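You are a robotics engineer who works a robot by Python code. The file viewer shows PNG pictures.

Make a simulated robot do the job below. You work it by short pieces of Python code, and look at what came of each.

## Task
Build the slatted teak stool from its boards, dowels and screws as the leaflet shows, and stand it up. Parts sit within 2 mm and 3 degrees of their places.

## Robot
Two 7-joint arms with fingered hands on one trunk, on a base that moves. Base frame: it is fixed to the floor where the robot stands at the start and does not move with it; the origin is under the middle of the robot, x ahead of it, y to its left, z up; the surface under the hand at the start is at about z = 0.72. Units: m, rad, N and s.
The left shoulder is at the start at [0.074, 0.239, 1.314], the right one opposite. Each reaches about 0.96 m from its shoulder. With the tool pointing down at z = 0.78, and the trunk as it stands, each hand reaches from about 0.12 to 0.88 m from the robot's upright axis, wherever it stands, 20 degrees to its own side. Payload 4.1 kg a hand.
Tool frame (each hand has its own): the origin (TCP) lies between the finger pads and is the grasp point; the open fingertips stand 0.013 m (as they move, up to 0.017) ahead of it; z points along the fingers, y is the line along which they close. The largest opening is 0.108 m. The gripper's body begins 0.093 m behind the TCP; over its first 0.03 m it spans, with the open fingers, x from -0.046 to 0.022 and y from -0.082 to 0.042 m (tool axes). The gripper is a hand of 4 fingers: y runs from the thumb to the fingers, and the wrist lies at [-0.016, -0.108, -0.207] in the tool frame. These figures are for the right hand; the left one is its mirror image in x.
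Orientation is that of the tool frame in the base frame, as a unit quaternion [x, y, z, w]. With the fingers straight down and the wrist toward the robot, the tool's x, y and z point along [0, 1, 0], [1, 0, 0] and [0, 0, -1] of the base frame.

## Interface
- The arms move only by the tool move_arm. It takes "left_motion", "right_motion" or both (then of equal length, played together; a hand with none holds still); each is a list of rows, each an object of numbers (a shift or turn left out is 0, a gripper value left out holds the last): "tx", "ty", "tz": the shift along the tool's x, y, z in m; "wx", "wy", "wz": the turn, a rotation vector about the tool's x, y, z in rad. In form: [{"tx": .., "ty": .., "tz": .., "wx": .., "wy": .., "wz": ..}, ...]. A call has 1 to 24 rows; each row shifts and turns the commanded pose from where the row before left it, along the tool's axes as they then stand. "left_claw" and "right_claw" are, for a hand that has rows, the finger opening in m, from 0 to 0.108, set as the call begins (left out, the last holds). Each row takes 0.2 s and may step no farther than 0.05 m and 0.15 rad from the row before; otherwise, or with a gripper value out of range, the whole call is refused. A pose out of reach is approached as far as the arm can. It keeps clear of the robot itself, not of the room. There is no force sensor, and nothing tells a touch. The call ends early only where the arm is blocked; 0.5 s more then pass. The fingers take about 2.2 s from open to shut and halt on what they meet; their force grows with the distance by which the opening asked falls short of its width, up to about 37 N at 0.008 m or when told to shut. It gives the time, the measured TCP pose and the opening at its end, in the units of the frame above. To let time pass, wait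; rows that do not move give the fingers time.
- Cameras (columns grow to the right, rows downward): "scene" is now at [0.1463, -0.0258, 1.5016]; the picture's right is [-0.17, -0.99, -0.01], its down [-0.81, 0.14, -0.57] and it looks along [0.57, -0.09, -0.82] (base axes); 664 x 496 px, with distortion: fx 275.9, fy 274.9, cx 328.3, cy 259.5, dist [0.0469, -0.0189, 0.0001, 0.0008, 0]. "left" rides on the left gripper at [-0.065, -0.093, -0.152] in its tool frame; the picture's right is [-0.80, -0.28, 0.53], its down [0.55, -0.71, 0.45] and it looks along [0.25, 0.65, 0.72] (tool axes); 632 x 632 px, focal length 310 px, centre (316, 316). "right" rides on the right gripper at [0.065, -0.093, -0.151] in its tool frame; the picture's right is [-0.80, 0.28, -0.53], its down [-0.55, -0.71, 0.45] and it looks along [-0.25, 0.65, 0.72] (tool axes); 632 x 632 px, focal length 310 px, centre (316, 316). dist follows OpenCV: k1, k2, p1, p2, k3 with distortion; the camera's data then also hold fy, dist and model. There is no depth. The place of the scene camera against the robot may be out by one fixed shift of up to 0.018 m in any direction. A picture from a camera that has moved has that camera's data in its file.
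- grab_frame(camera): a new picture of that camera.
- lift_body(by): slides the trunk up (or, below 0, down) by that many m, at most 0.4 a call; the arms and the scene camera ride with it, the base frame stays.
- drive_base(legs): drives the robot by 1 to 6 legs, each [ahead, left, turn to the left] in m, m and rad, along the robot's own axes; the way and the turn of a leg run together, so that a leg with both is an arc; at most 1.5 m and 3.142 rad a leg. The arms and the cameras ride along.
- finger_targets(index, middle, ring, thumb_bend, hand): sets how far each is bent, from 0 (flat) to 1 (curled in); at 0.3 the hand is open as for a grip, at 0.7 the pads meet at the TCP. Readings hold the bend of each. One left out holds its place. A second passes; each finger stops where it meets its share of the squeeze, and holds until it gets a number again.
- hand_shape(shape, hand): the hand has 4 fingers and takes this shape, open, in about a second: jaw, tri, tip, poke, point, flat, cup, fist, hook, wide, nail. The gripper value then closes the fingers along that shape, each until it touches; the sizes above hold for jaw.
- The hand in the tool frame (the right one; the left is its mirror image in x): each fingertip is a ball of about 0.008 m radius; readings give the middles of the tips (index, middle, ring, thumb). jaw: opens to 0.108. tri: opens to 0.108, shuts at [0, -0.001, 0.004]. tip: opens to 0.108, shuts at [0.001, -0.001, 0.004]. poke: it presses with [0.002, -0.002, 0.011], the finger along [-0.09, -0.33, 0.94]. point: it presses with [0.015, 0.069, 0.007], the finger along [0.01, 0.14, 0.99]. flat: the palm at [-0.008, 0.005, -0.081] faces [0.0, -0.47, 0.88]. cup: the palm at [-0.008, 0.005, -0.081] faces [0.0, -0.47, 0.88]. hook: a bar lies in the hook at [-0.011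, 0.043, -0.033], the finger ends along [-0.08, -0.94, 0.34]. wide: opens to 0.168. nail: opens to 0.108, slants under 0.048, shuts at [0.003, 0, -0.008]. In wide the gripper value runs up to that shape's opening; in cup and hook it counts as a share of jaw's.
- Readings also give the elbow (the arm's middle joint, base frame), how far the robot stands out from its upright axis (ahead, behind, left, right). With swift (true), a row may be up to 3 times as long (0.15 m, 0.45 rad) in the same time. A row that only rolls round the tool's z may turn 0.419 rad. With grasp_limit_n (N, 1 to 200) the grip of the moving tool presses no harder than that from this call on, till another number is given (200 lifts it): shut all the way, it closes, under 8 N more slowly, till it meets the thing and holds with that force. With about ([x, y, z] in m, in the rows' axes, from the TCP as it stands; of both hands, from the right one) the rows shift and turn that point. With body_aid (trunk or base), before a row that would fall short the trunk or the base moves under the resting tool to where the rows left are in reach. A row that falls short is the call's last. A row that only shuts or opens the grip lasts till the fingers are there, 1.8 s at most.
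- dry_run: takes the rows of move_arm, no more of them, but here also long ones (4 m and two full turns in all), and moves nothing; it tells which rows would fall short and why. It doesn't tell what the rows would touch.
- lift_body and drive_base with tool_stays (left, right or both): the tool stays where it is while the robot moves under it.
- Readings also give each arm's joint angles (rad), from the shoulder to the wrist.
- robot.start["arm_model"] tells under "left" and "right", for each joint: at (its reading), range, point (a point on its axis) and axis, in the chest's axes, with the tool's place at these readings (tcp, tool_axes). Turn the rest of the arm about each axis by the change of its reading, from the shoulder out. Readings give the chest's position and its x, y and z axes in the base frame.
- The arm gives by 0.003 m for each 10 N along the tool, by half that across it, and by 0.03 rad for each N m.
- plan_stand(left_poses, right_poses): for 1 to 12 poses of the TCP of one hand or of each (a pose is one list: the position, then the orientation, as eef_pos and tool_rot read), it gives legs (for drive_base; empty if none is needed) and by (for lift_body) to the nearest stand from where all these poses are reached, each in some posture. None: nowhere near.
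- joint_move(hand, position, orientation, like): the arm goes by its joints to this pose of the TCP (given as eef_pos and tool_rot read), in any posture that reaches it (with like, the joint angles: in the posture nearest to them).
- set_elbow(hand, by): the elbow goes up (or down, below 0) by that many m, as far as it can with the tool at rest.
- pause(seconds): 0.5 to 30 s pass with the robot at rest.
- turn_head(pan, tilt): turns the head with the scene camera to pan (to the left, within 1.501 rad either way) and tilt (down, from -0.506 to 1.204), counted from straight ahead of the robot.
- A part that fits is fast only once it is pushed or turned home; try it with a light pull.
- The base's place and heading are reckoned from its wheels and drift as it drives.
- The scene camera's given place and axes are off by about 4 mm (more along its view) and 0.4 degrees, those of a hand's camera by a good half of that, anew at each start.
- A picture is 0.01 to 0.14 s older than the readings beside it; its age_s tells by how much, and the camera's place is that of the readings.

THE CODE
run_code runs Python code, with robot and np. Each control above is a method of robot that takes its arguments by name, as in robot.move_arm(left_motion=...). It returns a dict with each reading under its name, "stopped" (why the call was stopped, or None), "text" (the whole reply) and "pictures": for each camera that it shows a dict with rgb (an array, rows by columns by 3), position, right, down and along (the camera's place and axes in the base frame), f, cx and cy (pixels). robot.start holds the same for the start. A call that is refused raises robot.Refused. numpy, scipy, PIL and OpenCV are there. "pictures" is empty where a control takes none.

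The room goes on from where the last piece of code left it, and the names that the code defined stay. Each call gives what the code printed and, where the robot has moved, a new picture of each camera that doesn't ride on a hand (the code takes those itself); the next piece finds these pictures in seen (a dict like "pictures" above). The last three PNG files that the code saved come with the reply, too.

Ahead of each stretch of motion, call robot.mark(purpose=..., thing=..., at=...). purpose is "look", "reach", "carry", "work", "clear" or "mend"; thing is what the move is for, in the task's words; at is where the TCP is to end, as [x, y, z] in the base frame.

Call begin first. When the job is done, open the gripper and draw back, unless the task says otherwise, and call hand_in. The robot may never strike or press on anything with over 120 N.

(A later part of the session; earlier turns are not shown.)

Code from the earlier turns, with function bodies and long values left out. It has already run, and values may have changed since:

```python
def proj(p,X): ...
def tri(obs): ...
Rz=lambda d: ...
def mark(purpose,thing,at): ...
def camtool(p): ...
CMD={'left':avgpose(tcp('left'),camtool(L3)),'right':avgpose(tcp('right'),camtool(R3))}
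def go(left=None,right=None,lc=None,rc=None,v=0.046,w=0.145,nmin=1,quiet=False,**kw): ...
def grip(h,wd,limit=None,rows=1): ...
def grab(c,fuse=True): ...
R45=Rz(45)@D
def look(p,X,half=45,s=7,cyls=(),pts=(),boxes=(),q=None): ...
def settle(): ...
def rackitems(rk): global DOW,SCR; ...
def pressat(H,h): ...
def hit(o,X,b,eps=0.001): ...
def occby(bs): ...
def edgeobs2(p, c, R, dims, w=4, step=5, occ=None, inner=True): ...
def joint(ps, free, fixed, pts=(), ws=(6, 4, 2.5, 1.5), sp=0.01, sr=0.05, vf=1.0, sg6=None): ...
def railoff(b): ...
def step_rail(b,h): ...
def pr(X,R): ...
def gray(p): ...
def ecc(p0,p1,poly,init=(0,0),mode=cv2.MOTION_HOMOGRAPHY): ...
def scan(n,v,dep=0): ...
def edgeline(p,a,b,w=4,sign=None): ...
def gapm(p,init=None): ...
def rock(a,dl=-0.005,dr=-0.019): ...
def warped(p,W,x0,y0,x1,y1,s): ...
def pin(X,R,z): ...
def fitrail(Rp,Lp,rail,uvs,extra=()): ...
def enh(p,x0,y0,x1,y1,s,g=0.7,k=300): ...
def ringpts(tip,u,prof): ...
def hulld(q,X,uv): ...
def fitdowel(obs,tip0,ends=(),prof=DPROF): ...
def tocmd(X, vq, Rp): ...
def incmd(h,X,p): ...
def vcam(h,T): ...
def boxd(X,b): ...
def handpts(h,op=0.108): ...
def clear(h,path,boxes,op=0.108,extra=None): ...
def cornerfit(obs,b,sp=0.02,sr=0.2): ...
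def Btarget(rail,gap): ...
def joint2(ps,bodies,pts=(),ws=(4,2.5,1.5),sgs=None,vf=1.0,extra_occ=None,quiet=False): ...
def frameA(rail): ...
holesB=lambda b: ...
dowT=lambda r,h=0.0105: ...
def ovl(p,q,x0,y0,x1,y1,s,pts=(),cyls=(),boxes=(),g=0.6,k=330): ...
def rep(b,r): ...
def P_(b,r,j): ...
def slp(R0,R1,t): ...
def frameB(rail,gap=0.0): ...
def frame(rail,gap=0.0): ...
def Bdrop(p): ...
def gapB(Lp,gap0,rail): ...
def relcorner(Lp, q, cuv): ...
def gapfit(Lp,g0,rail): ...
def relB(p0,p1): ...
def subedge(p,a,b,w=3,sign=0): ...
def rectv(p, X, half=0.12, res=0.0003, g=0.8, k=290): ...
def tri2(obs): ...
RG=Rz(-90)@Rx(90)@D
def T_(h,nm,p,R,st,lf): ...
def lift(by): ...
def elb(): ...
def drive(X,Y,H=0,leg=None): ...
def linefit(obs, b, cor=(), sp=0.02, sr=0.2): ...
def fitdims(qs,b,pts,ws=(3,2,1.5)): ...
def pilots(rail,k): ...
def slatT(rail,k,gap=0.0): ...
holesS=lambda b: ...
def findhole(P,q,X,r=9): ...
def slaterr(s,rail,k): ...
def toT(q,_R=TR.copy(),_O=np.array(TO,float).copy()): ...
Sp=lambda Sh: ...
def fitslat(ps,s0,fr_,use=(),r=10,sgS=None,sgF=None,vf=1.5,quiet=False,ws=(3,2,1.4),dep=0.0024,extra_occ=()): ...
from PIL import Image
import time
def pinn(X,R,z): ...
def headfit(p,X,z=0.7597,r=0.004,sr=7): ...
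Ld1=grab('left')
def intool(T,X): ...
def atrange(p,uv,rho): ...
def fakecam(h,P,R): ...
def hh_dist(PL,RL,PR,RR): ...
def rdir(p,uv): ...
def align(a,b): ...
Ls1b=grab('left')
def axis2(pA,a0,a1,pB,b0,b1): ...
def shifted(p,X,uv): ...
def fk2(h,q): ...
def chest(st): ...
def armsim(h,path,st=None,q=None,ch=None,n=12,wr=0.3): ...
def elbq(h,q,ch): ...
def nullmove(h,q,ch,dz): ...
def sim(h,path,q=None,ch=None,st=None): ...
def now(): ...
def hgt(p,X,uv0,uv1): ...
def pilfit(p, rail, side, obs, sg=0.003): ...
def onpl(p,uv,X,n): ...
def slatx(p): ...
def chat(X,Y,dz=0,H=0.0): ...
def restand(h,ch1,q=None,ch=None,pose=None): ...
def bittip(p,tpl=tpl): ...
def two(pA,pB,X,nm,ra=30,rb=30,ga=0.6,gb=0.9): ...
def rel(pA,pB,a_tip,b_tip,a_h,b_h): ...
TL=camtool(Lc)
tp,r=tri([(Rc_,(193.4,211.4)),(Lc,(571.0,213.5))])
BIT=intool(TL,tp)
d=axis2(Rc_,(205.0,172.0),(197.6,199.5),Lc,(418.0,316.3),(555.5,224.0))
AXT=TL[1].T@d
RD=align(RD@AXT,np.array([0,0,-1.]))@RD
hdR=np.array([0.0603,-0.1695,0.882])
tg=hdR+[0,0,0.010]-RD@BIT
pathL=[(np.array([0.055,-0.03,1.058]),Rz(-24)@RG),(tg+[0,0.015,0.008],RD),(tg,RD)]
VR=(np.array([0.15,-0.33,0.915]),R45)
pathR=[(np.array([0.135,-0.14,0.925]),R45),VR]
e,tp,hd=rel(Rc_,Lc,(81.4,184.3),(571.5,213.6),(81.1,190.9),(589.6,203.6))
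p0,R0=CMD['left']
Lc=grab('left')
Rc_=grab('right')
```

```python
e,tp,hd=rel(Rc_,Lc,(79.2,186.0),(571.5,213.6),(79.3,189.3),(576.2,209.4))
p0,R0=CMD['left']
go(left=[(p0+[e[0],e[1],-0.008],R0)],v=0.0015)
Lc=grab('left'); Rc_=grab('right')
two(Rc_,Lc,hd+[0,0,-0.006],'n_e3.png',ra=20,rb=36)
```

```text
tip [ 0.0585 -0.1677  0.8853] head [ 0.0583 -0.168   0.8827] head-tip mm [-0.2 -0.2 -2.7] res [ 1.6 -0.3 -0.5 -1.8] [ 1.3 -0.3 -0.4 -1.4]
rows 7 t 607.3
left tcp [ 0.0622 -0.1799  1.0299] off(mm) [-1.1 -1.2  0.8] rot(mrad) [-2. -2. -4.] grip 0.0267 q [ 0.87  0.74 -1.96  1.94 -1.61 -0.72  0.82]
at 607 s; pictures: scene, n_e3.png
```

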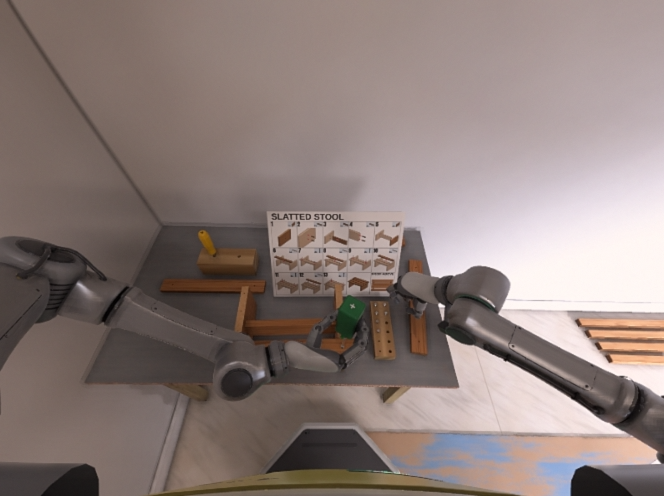

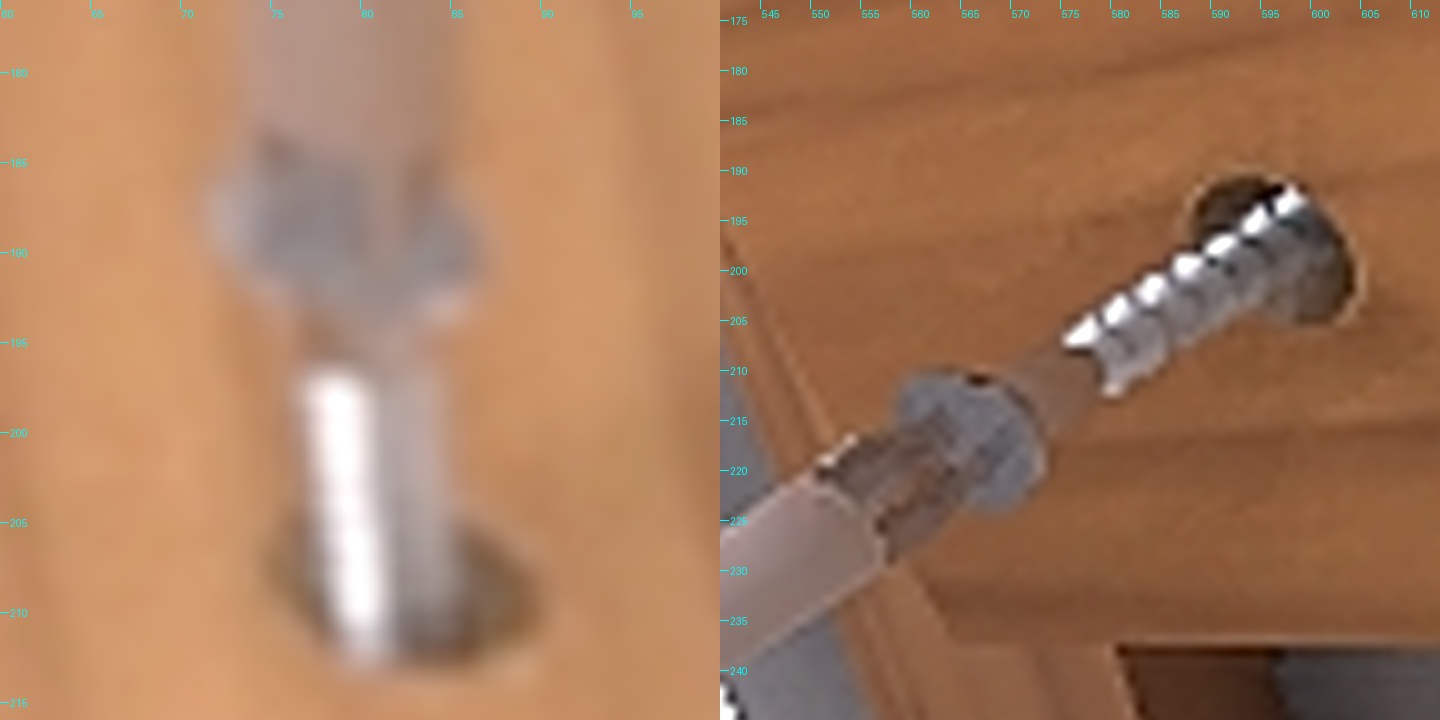

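```python
p0,R0=CMD['left']
go(left=[(p0+[0.0,0,-0.013],R0)],v=0.001)
Lc=grab('left'); Rc_=grab('right')
W=Image.new('RGB',(1440,1440))
W.paste(enh(Rc_,60,180,100,220,18,0.6),(0,0)); W.paste(enh(Lc,540,185,600,245,12,0.9),(720,0))
W.paste(enh(Lc,240,260,480,500,3,0.7),(720,720)); W.save('n_e4.png')
```

```text
rows 15 t 610.8
left tcp [ 0.0613 -0.1807  1.0238] off(mm) [-1.9 -2.   7.7] rot(mrad) [-15.  -4.   6.] grip 0.0263 q [ 0.86  0.73 -1.96  1.92 -1.64 -0.73  0.84]
at 612 s; pictures: scene, n_e4.png
```

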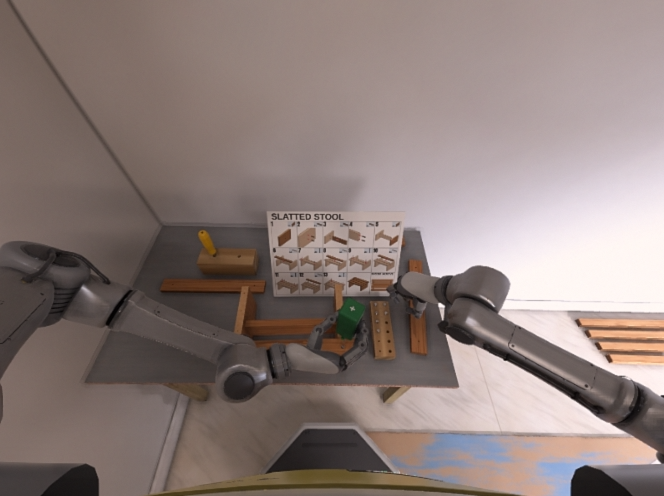

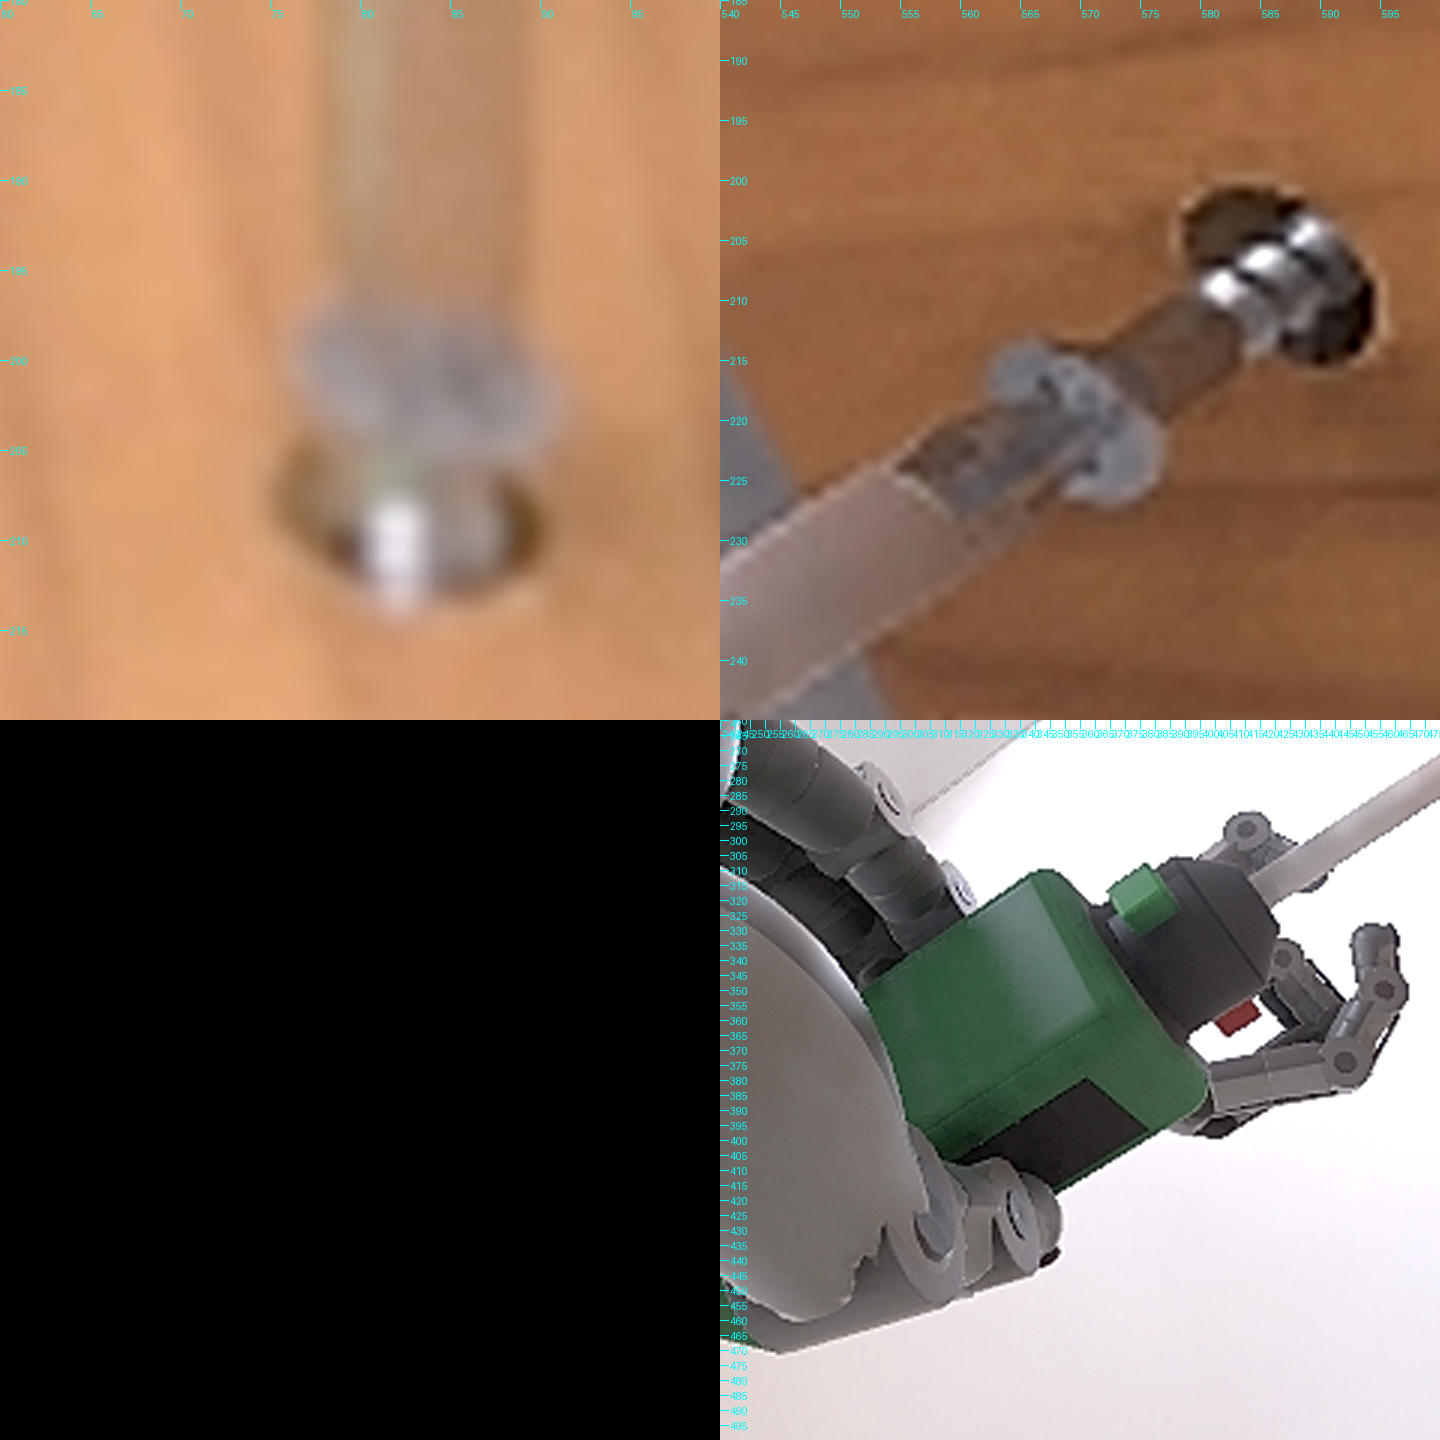

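```python
p0,R0=CMD['left']
go(left=[(p0+[0.0,0,-0.0105],R0)],v=0.0007)
Lc0=grab('left'); time.sleep(0.6)
Lc=grab('left'); Rc_=grab('right'); print(camtool(Lc0)[0]-CMD['left'][0],camtool(Lc)[0]-CMD['left'][0])
W=Image.new('RGB',(1440,1440))
W.paste(enh(Lc0,545,198,585,238,18,0.9),(0,0)); W.paste(enh(Lc,545,198,585,238,18,0.9),(720,0))
W.paste(enh(Rc_,62,186,102,226,18,0.6),(0,720)); W.paste(enh(Lc,240,260,480,500,3,0.7),(720,720)); W.save('n_e5.png')
```

```text
rows 17 t 617.9
left tcp [ 0.062  -0.1792  1.0143] off(mm) [-1.2 -0.4  8.7] rot(mrad) [-13.  -7.  13.] grip 0.0264 q [ 0.85  0.72 -1.96  1.88 -1.66 -0.74  0.86]
[-0.0003 -0.0005  0.0083] [-0.0002 -0.0005  0.0082]
at 618 s; pictures: scene, n_e5.png
```

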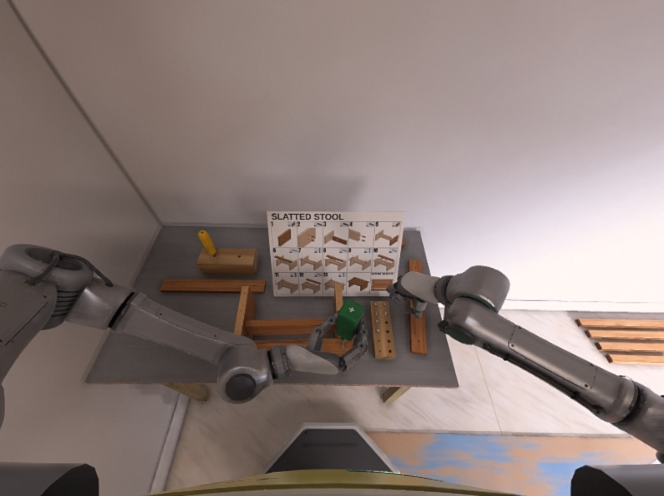

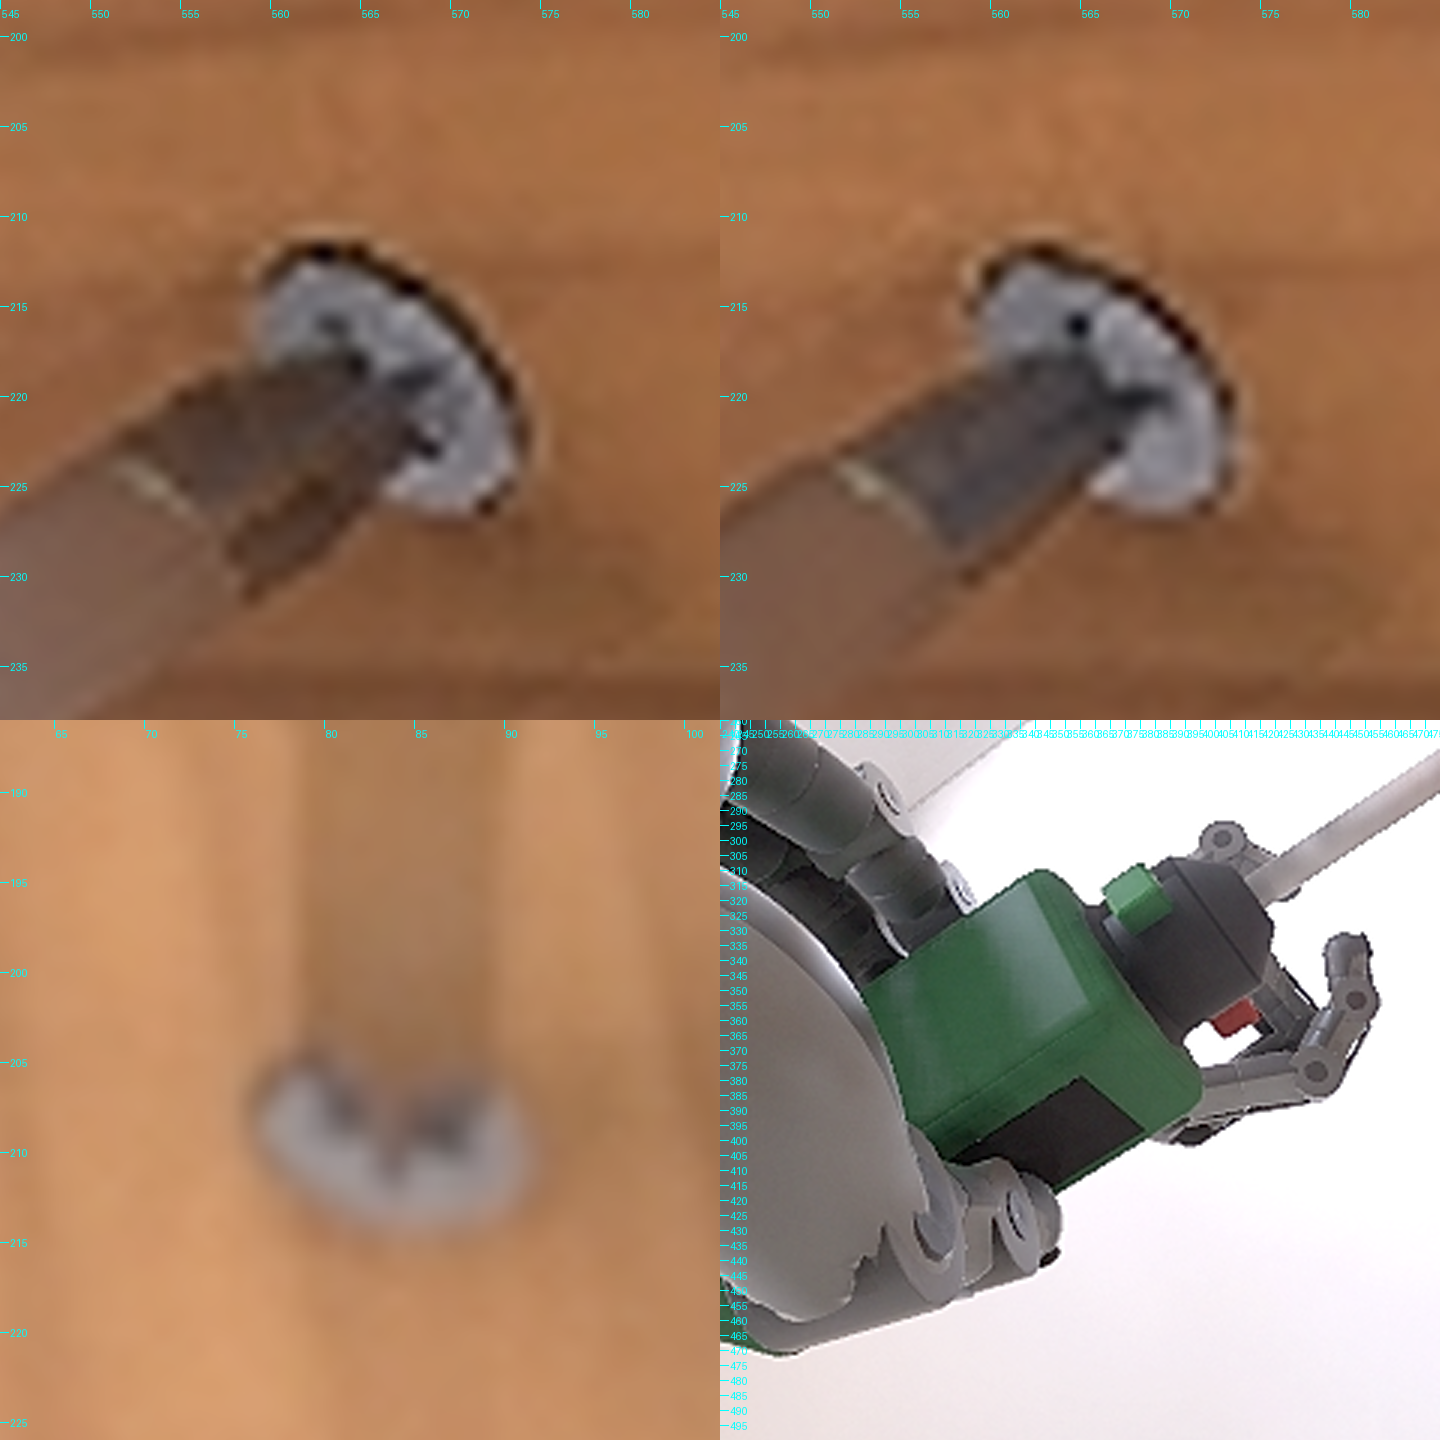

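```python
Lc0=grab('left')
p0,R0=CMD['left']
go(left=[(p0+[0.0,0,-0.002],R0)],v=0.001)
time.sleep(0.4)
Lc=grab('left'); print(camtool(Lc)[0]-CMD['left'][0])
W=Image.new('RGB',(1440,720))
W.paste(enh(Lc0,545,198,585,238,18,0.9),(0,0)); W.paste(enh(Lc,545,198,585,238,18,0.9),(720,0)); W.save('n_e6.png')
```

```text
rows 3 t 619.5
left tcp [ 0.0627 -0.1784  1.0136] off(mm) [-0.5  0.3 10. ] rot(mrad) [-15.  -9.  15.] grip 0.0269 q [ 0.84  0.72 -1.95  1.88 -1.66 -0.74  0.85]
[0.0001 0.0008 0.0096]
at 620 s; pictures: scene, n_e6.png
```

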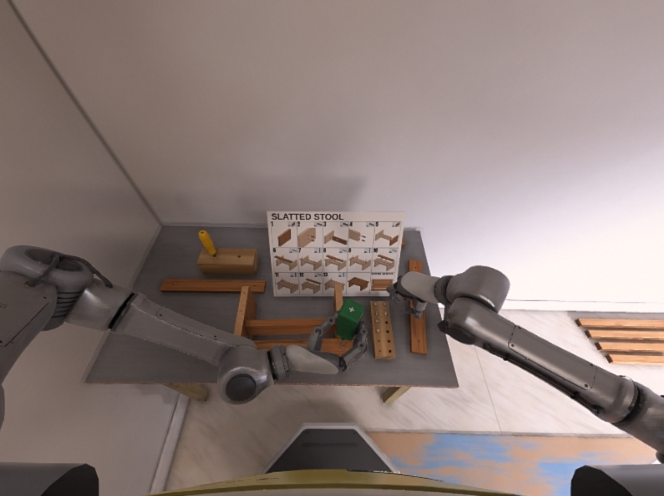

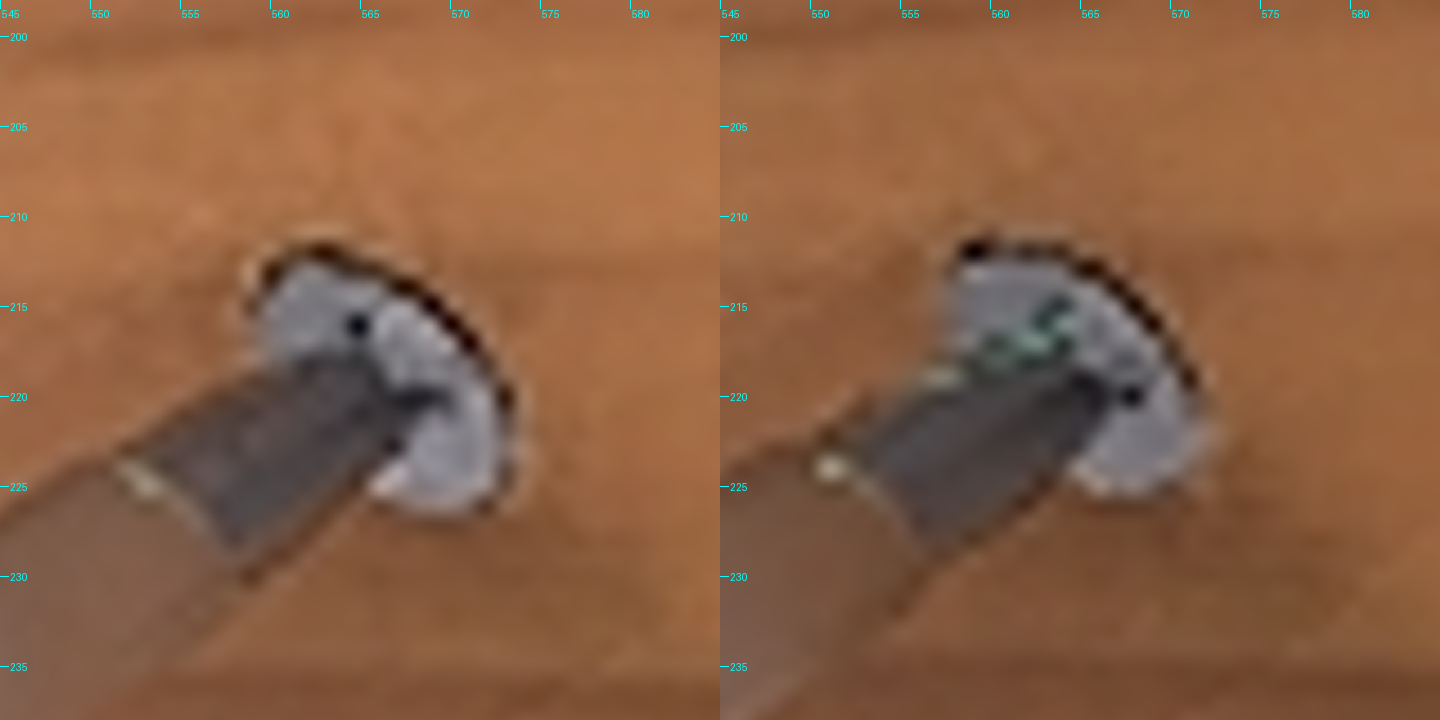

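```python
mark('carry','power driver',(0.403,0.180,0.875))
p0,R0=CMD['left']
go(left=[(p0+[0.0,0,0.013],R0),(p0+[0,0,0.042],R0)],v=0.014)
Lc=grab('left'); Rc_=grab('right')
W=Image.new('RGB',(1440,720))
W.paste(enh(Rc_,45,150,125,230,9,0.6),(0,0)); W.paste(enh(Lc,542,160,632,250,8,0.9),(720,0)); W.save('n_e7.png')
RB=align(RG@AXT,np.array([0,0,-1.]))@RG
tg=np.array([0.401,0.181,0.788+0.018])-RB@BIT; print(tg)
pathL=[(np.array([0.16,-0.03,1.055]),Rz(-18)@RG),(np.array([0.30,0.13,1.04]),RB),(tg+[-0.02,-0.005,0.03],RB),(tg,RB)]
sim('left',pathL+[(tg+[0,0,-0.08],RB)],st=now())
```

```text
rows 5 t 621.1
left tcp [ 0.0616 -0.1776  1.0469] off(mm) [-1.6  1.1  1.3] rot(mrad) [-3.  1. -4.] grip 0.0265 q [ 0.89  0.76 -1.95  1.99 -1.58 -0.7   0.78]
[0.4097 0.1739 0.956 ]
  [ 0.16  -0.03   1.055] [ 0.91  1.03 -1.92  1.92 -1.67 -0.88  1.08] elb [0.015 0.386 1.291] wr [-0.    0.14  1.07] mg 0.59 j4
  [0.3  0.13 1.04] [ 0.97  1.16 -1.89  1.64 -1.59 -0.86  1.35] elb [0.    0.414 1.337] wr [0.09 0.24 1.07] mg 0.68 j3
  [0.39  0.169 0.986] [ 1.    0.98 -1.92  1.18 -1.75 -0.9   1.73] elb [0.042 0.365 1.305] wr [0.18 0.28 1.02] mg 0.64 j3
  [0.41  0.174 0.956] [ 0.97  0.88 -1.94  0.99 -1.79 -0.93  1.84] elb [0.052 0.339 1.279] wr [0.2  0.28 0.99] mg 0.63 j3
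  [0.41  0.174 0.876] [ 0.85  0.66 -1.95  0.59 -1.85 -1.04  1.99] elb [0.048 0.28  1.202] wr [0.2  0.28 0.91] mg 0.56 j4
at 621 s; pictures: scene, n_e7.png
```

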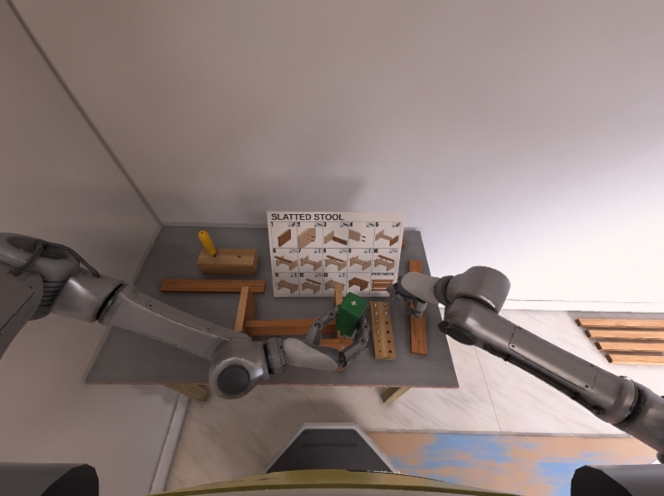

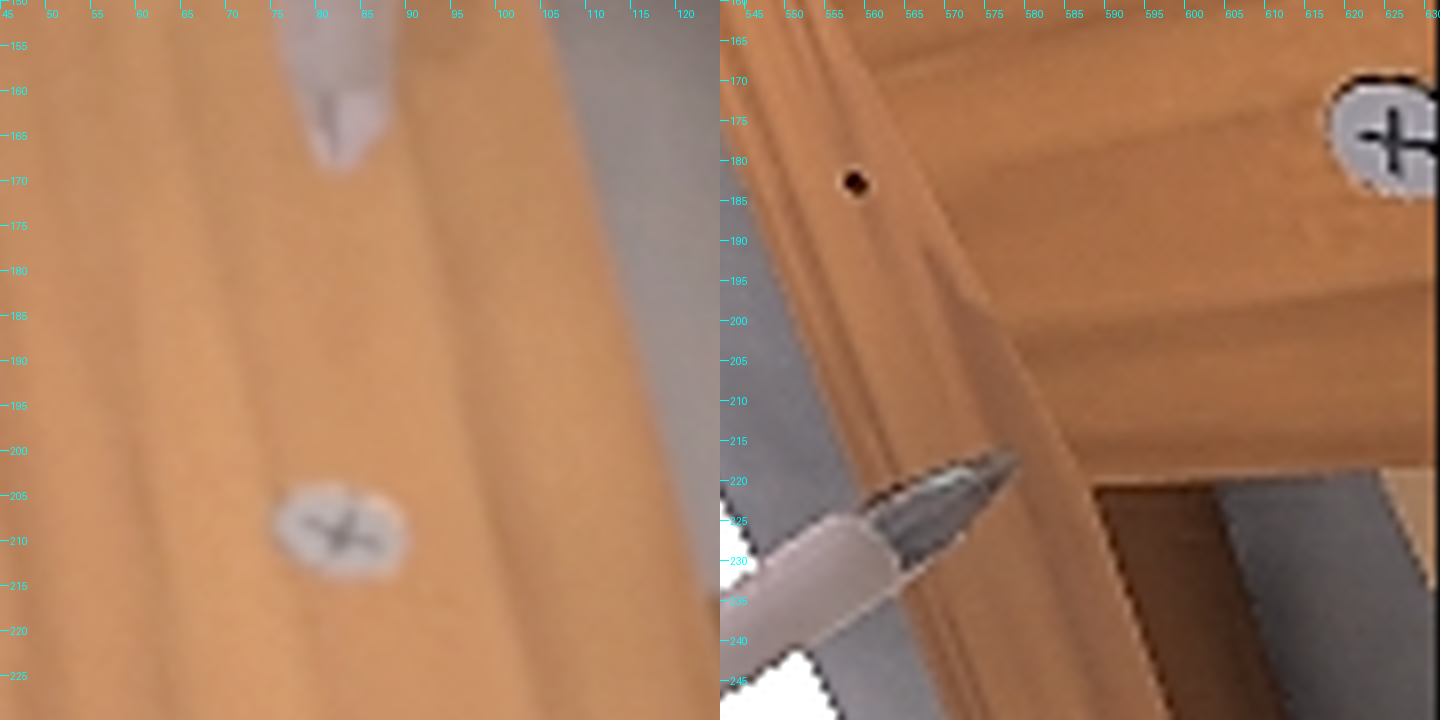

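```python
TL=camtool(Lc)
tp,r=tri([(Rc_,(82.5,169.0)),(Lc,(579.0,217.3))]); B2=intool(TL,tp); print(B2,r,BIT)
def bitfrom(uv,B0=np.array([-0.1503,0.0027,-0.0026]),L=0.150):
    q=fakecam('left',np.zeros(3),np.eye(3)); r=rdir(q,uv); c=q['position']
    return c+r*(-L-c[0])/r[0]
print(bitfrom((579,217.3)),bitfrom((571,213.5)),bitfrom((578,216.3),L=0.1525))
BIT=bitfrom((579,217.3),L=0.1495); AXT=AXT+np.r_[0,(BIT-bitfrom((571,213.5),L=0.1495))[1:]]/0.155; AXT/=np.linalg.norm(AXT); print(BIT,AXT)
RB=align(RG@AXT,np.array([0,0,-1.]))@RG
tg=np.array([0.401,0.181,0.788+0.018])-RB@BIT; print(tg)
pathL=[(np.array([0.16,-0.03,1.055]),Rz(-18)@RG),(np.array([0.30,0.13,1.04]),RB),(tg+[-0.02,-0.005,0.03],RB),(tg,RB)]
go(left=pathL,v=0.04); elb()
time.sleep(0.3)
Lc=grab('left'); Rc_=grab('right')
two(Rc_,Lc,np.array([0.401,0.181,0.795]),'n_f1.png',ra=20,rb=45)
```

```text
[-0.1517 -0.0008 -0.0032] [array([-0.6,  0.1]), array([0.2, 0.6])] [-0.1503  0.0027 -0.0026]
[-0.15   -0.0024 -0.0064] [-0.15    0.002  -0.0057] [-0.1525  0.0008 -0.0024]
[-0.1495 -0.003  -0.0072] [-0.9986  0.0368  0.0369]
[0.4137 0.1725 0.9549]
rows 16 t 624.9
left tcp [0.4136 0.1699 0.956 ] off(mm) [-0.2 -2.7  1.1] rot(mrad) [ 1. -4. -8.] grip 0.0263 q [ 0.96  0.87 -1.94  0.97 -1.79 -0.99  1.86]
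elbows [0.043 0.315 1.276] [-0.176 -0.66   1.138]
at 625 s; pictures: scene, n_f1.png
```

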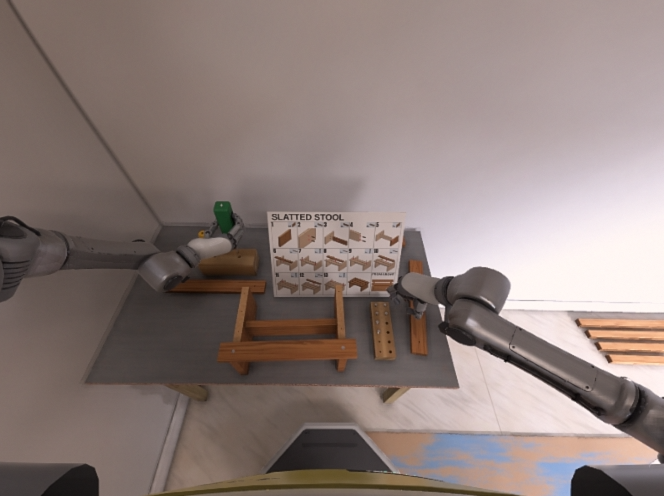

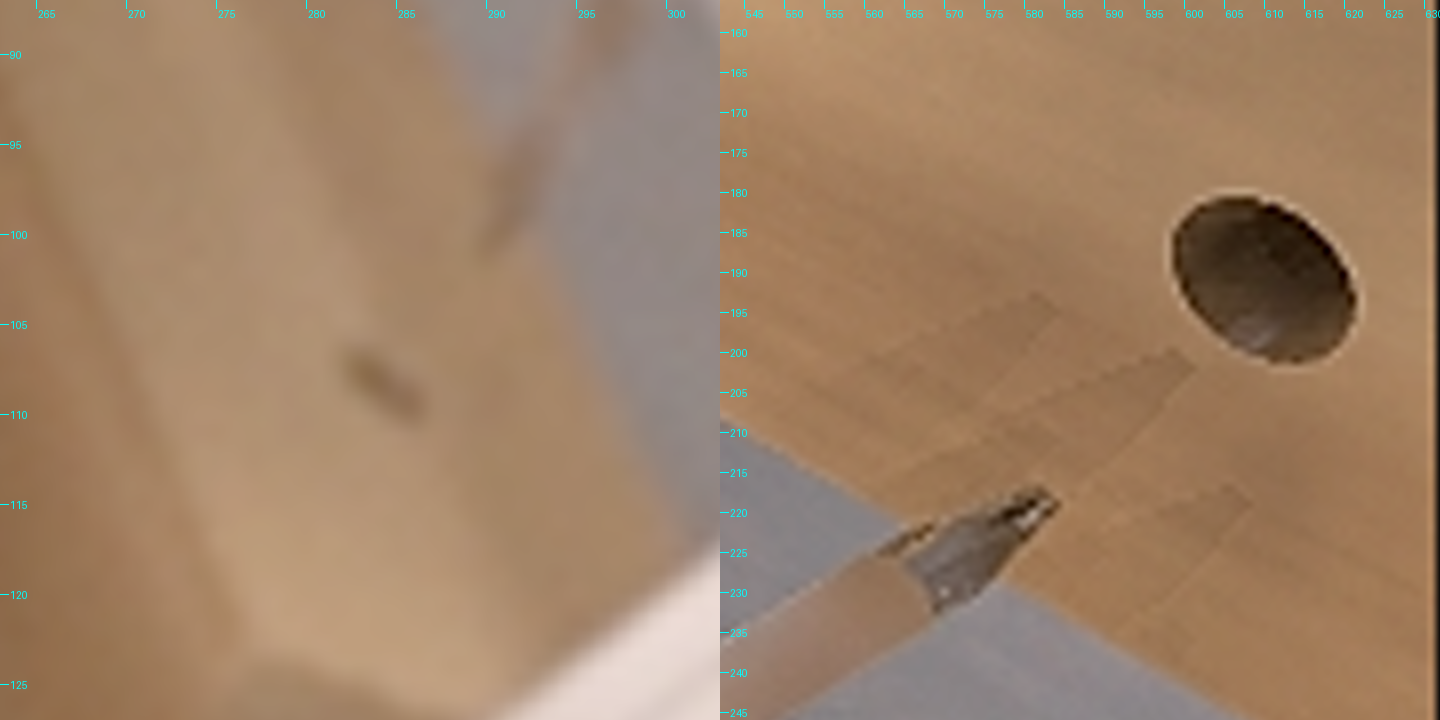

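```python
e,tp,hb=rel(Rc_,Lc,(289.6,101.6),(583.3,218.0),(284.3,108.3),(610.0,191.0))
print(intool(camtool(Lc),tp))
p0,R0=CMD['left']
go(left=[(p0+e+[0,0,0.004],R0),(p0+e+[0,0,-0.012],R0)],v=0.008)
time.sleep(0.2)
Lc=grab('left')
enh(Lc,512,180,632,300,8,0.9).save('n_f2.png')
```

```text
tip [0.4052 0.1803 0.8068] head [0.4006 0.1788 0.7934] head-tip mm [ -4.6  -1.6 -13.3] res [-1.1  0.8 -4.6  4.9] [-1.   0.6 -4.2  4.5]
[-0.1492 -0.0034 -0.004 ]
rows 5 t 626.9
left tcp [0.4079 0.1717 0.9294] off(mm) [-1.2  0.8 -0.2] rot(mrad) [ 1. -3. -5.] grip 0.0266 q [ 0.92  0.82 -1.94  0.88 -1.8  -1.01  1.88]
at 627 s; pictures: scene, n_f2.png
```

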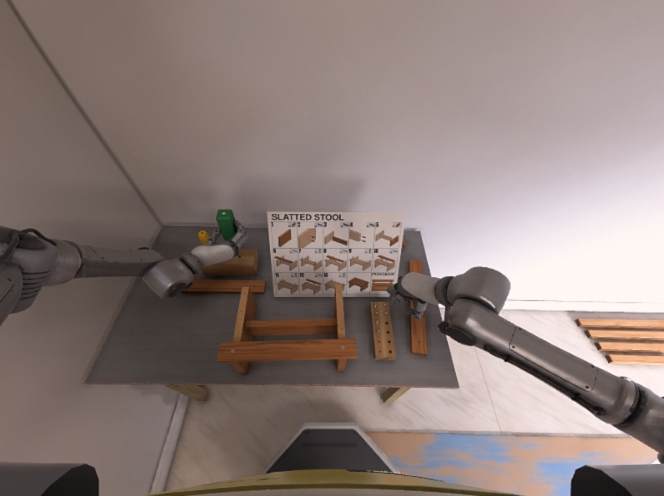

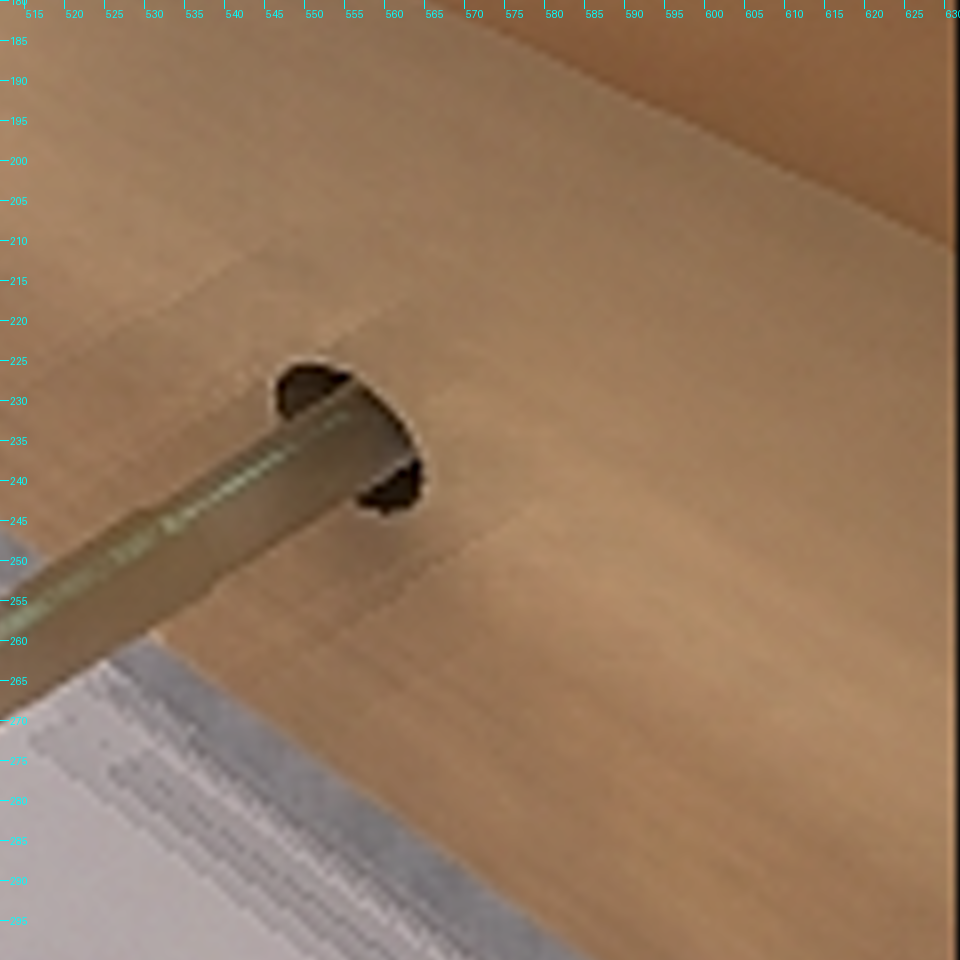

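```python
p0,R0=CMD['left']
go(left=[(np.array([p0[0],p0[1],0.885]),R0)],v=0.015,quiet=True)
go(left=[(np.array([p0[0],p0[1],0.8745]),R0)],v=0.004)
Lc0=grab('left')
mark('clear','power driver',(0.33,0.18,0.90))
grip('left',0.075)
time.sleep(0.2)
Lg=grab('left')
W=Image.new('RGB',(1400,700))
W.paste(enh(Lc0,250,200,600,550,2,0.8),(0,0)); W.paste(enh(Lg,250,200,600,550,2,0.8),(700,0)); W.save('n_f3.png')
```

```text
rows 3 t 628.8
left tcp [0.4063 0.1725 0.8759] off(mm) [-2.7  1.5  1.4] rot(mrad) [ 9. -3. -7.] grip 0.0271 q [ 0.83  0.67 -1.94  0.6  -1.85 -1.08  1.99]
left grip 0.0753 bend [0.42, 0.42, 0.42, 0.43] tips [[-0.0093, 0.0457, 0.0056], [0.0096, 0.0454, 0.0052], [0.0264, 0.0454, -0.0001], [0.0046, -0.0454, 0.0034]]
at 631 s; pictures: scene, n_f3.png
```

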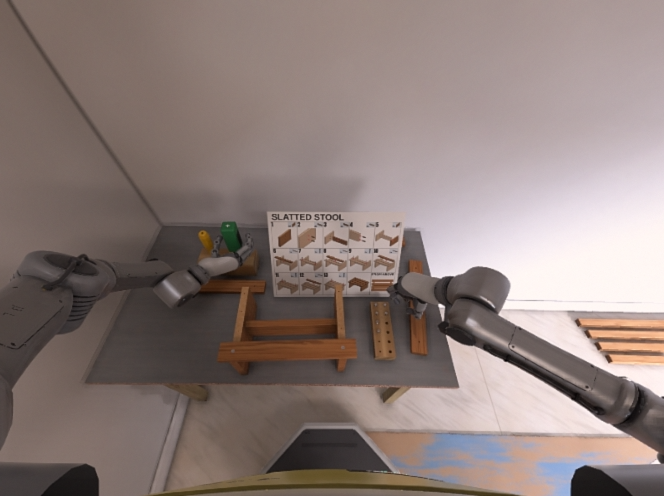

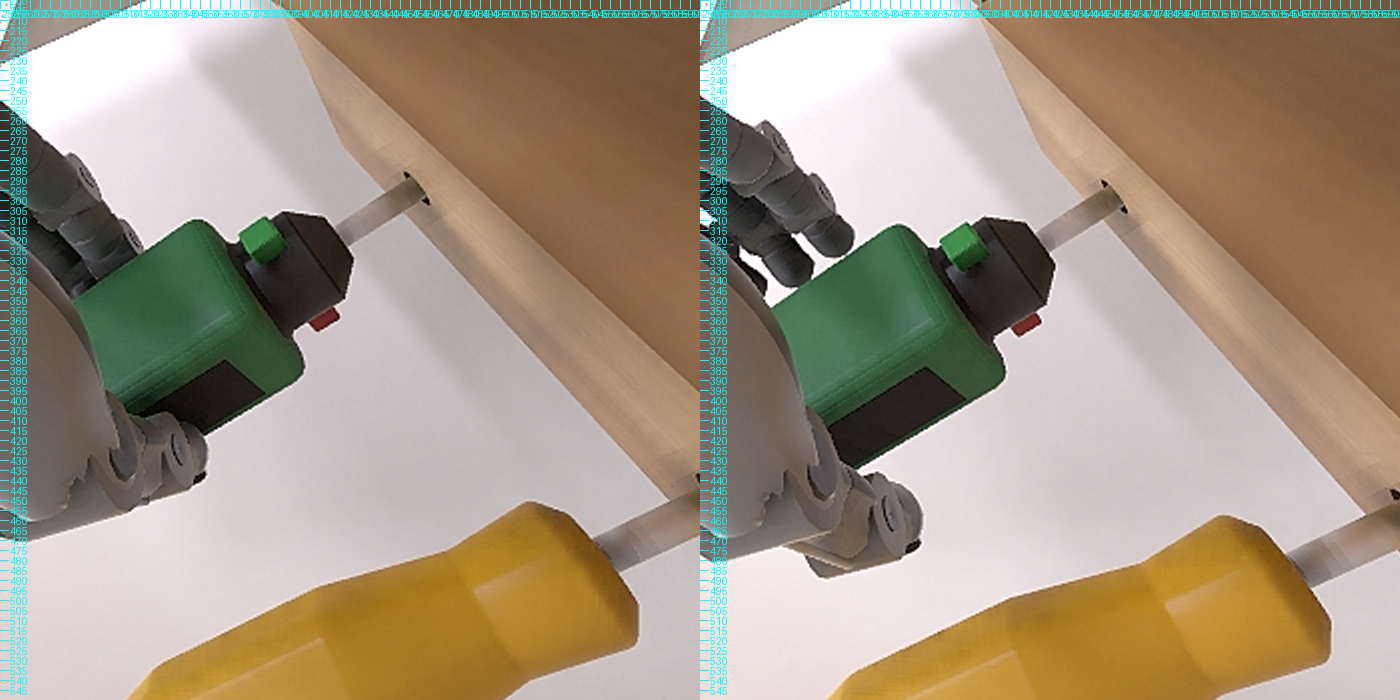

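```python
print(np.round(handpts('left',0.06),3))
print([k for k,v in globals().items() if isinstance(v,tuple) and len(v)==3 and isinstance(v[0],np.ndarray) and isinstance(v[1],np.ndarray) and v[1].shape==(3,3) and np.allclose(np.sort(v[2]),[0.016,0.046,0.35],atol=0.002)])
W=Image.new('RGB',(1440,1440))
for i,p in enumerate([Lg,Lc0,Ld1,Ls1b]): W.paste(enh(p,200,215,344,359,5,0.5),((i%2)*720,(i//2)*720)); print(p['st']['left_grip_width'],p['st']['left_fingertips'][0])
W.save('n_g1.png')
```

```text
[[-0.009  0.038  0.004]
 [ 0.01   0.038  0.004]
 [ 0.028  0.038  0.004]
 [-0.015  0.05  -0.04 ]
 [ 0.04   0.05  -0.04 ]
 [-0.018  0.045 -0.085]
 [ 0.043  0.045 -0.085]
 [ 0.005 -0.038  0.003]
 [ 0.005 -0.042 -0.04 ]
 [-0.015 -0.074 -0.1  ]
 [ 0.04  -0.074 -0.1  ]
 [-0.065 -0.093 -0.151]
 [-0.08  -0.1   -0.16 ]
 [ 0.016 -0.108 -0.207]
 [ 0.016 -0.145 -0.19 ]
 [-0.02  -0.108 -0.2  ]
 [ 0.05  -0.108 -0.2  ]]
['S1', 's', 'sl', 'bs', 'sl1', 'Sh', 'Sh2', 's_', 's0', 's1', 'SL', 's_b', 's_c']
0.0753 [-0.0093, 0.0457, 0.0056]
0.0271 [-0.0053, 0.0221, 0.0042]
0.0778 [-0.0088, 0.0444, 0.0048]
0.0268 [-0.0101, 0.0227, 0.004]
at 631 s; pictures: n_g1.png
```

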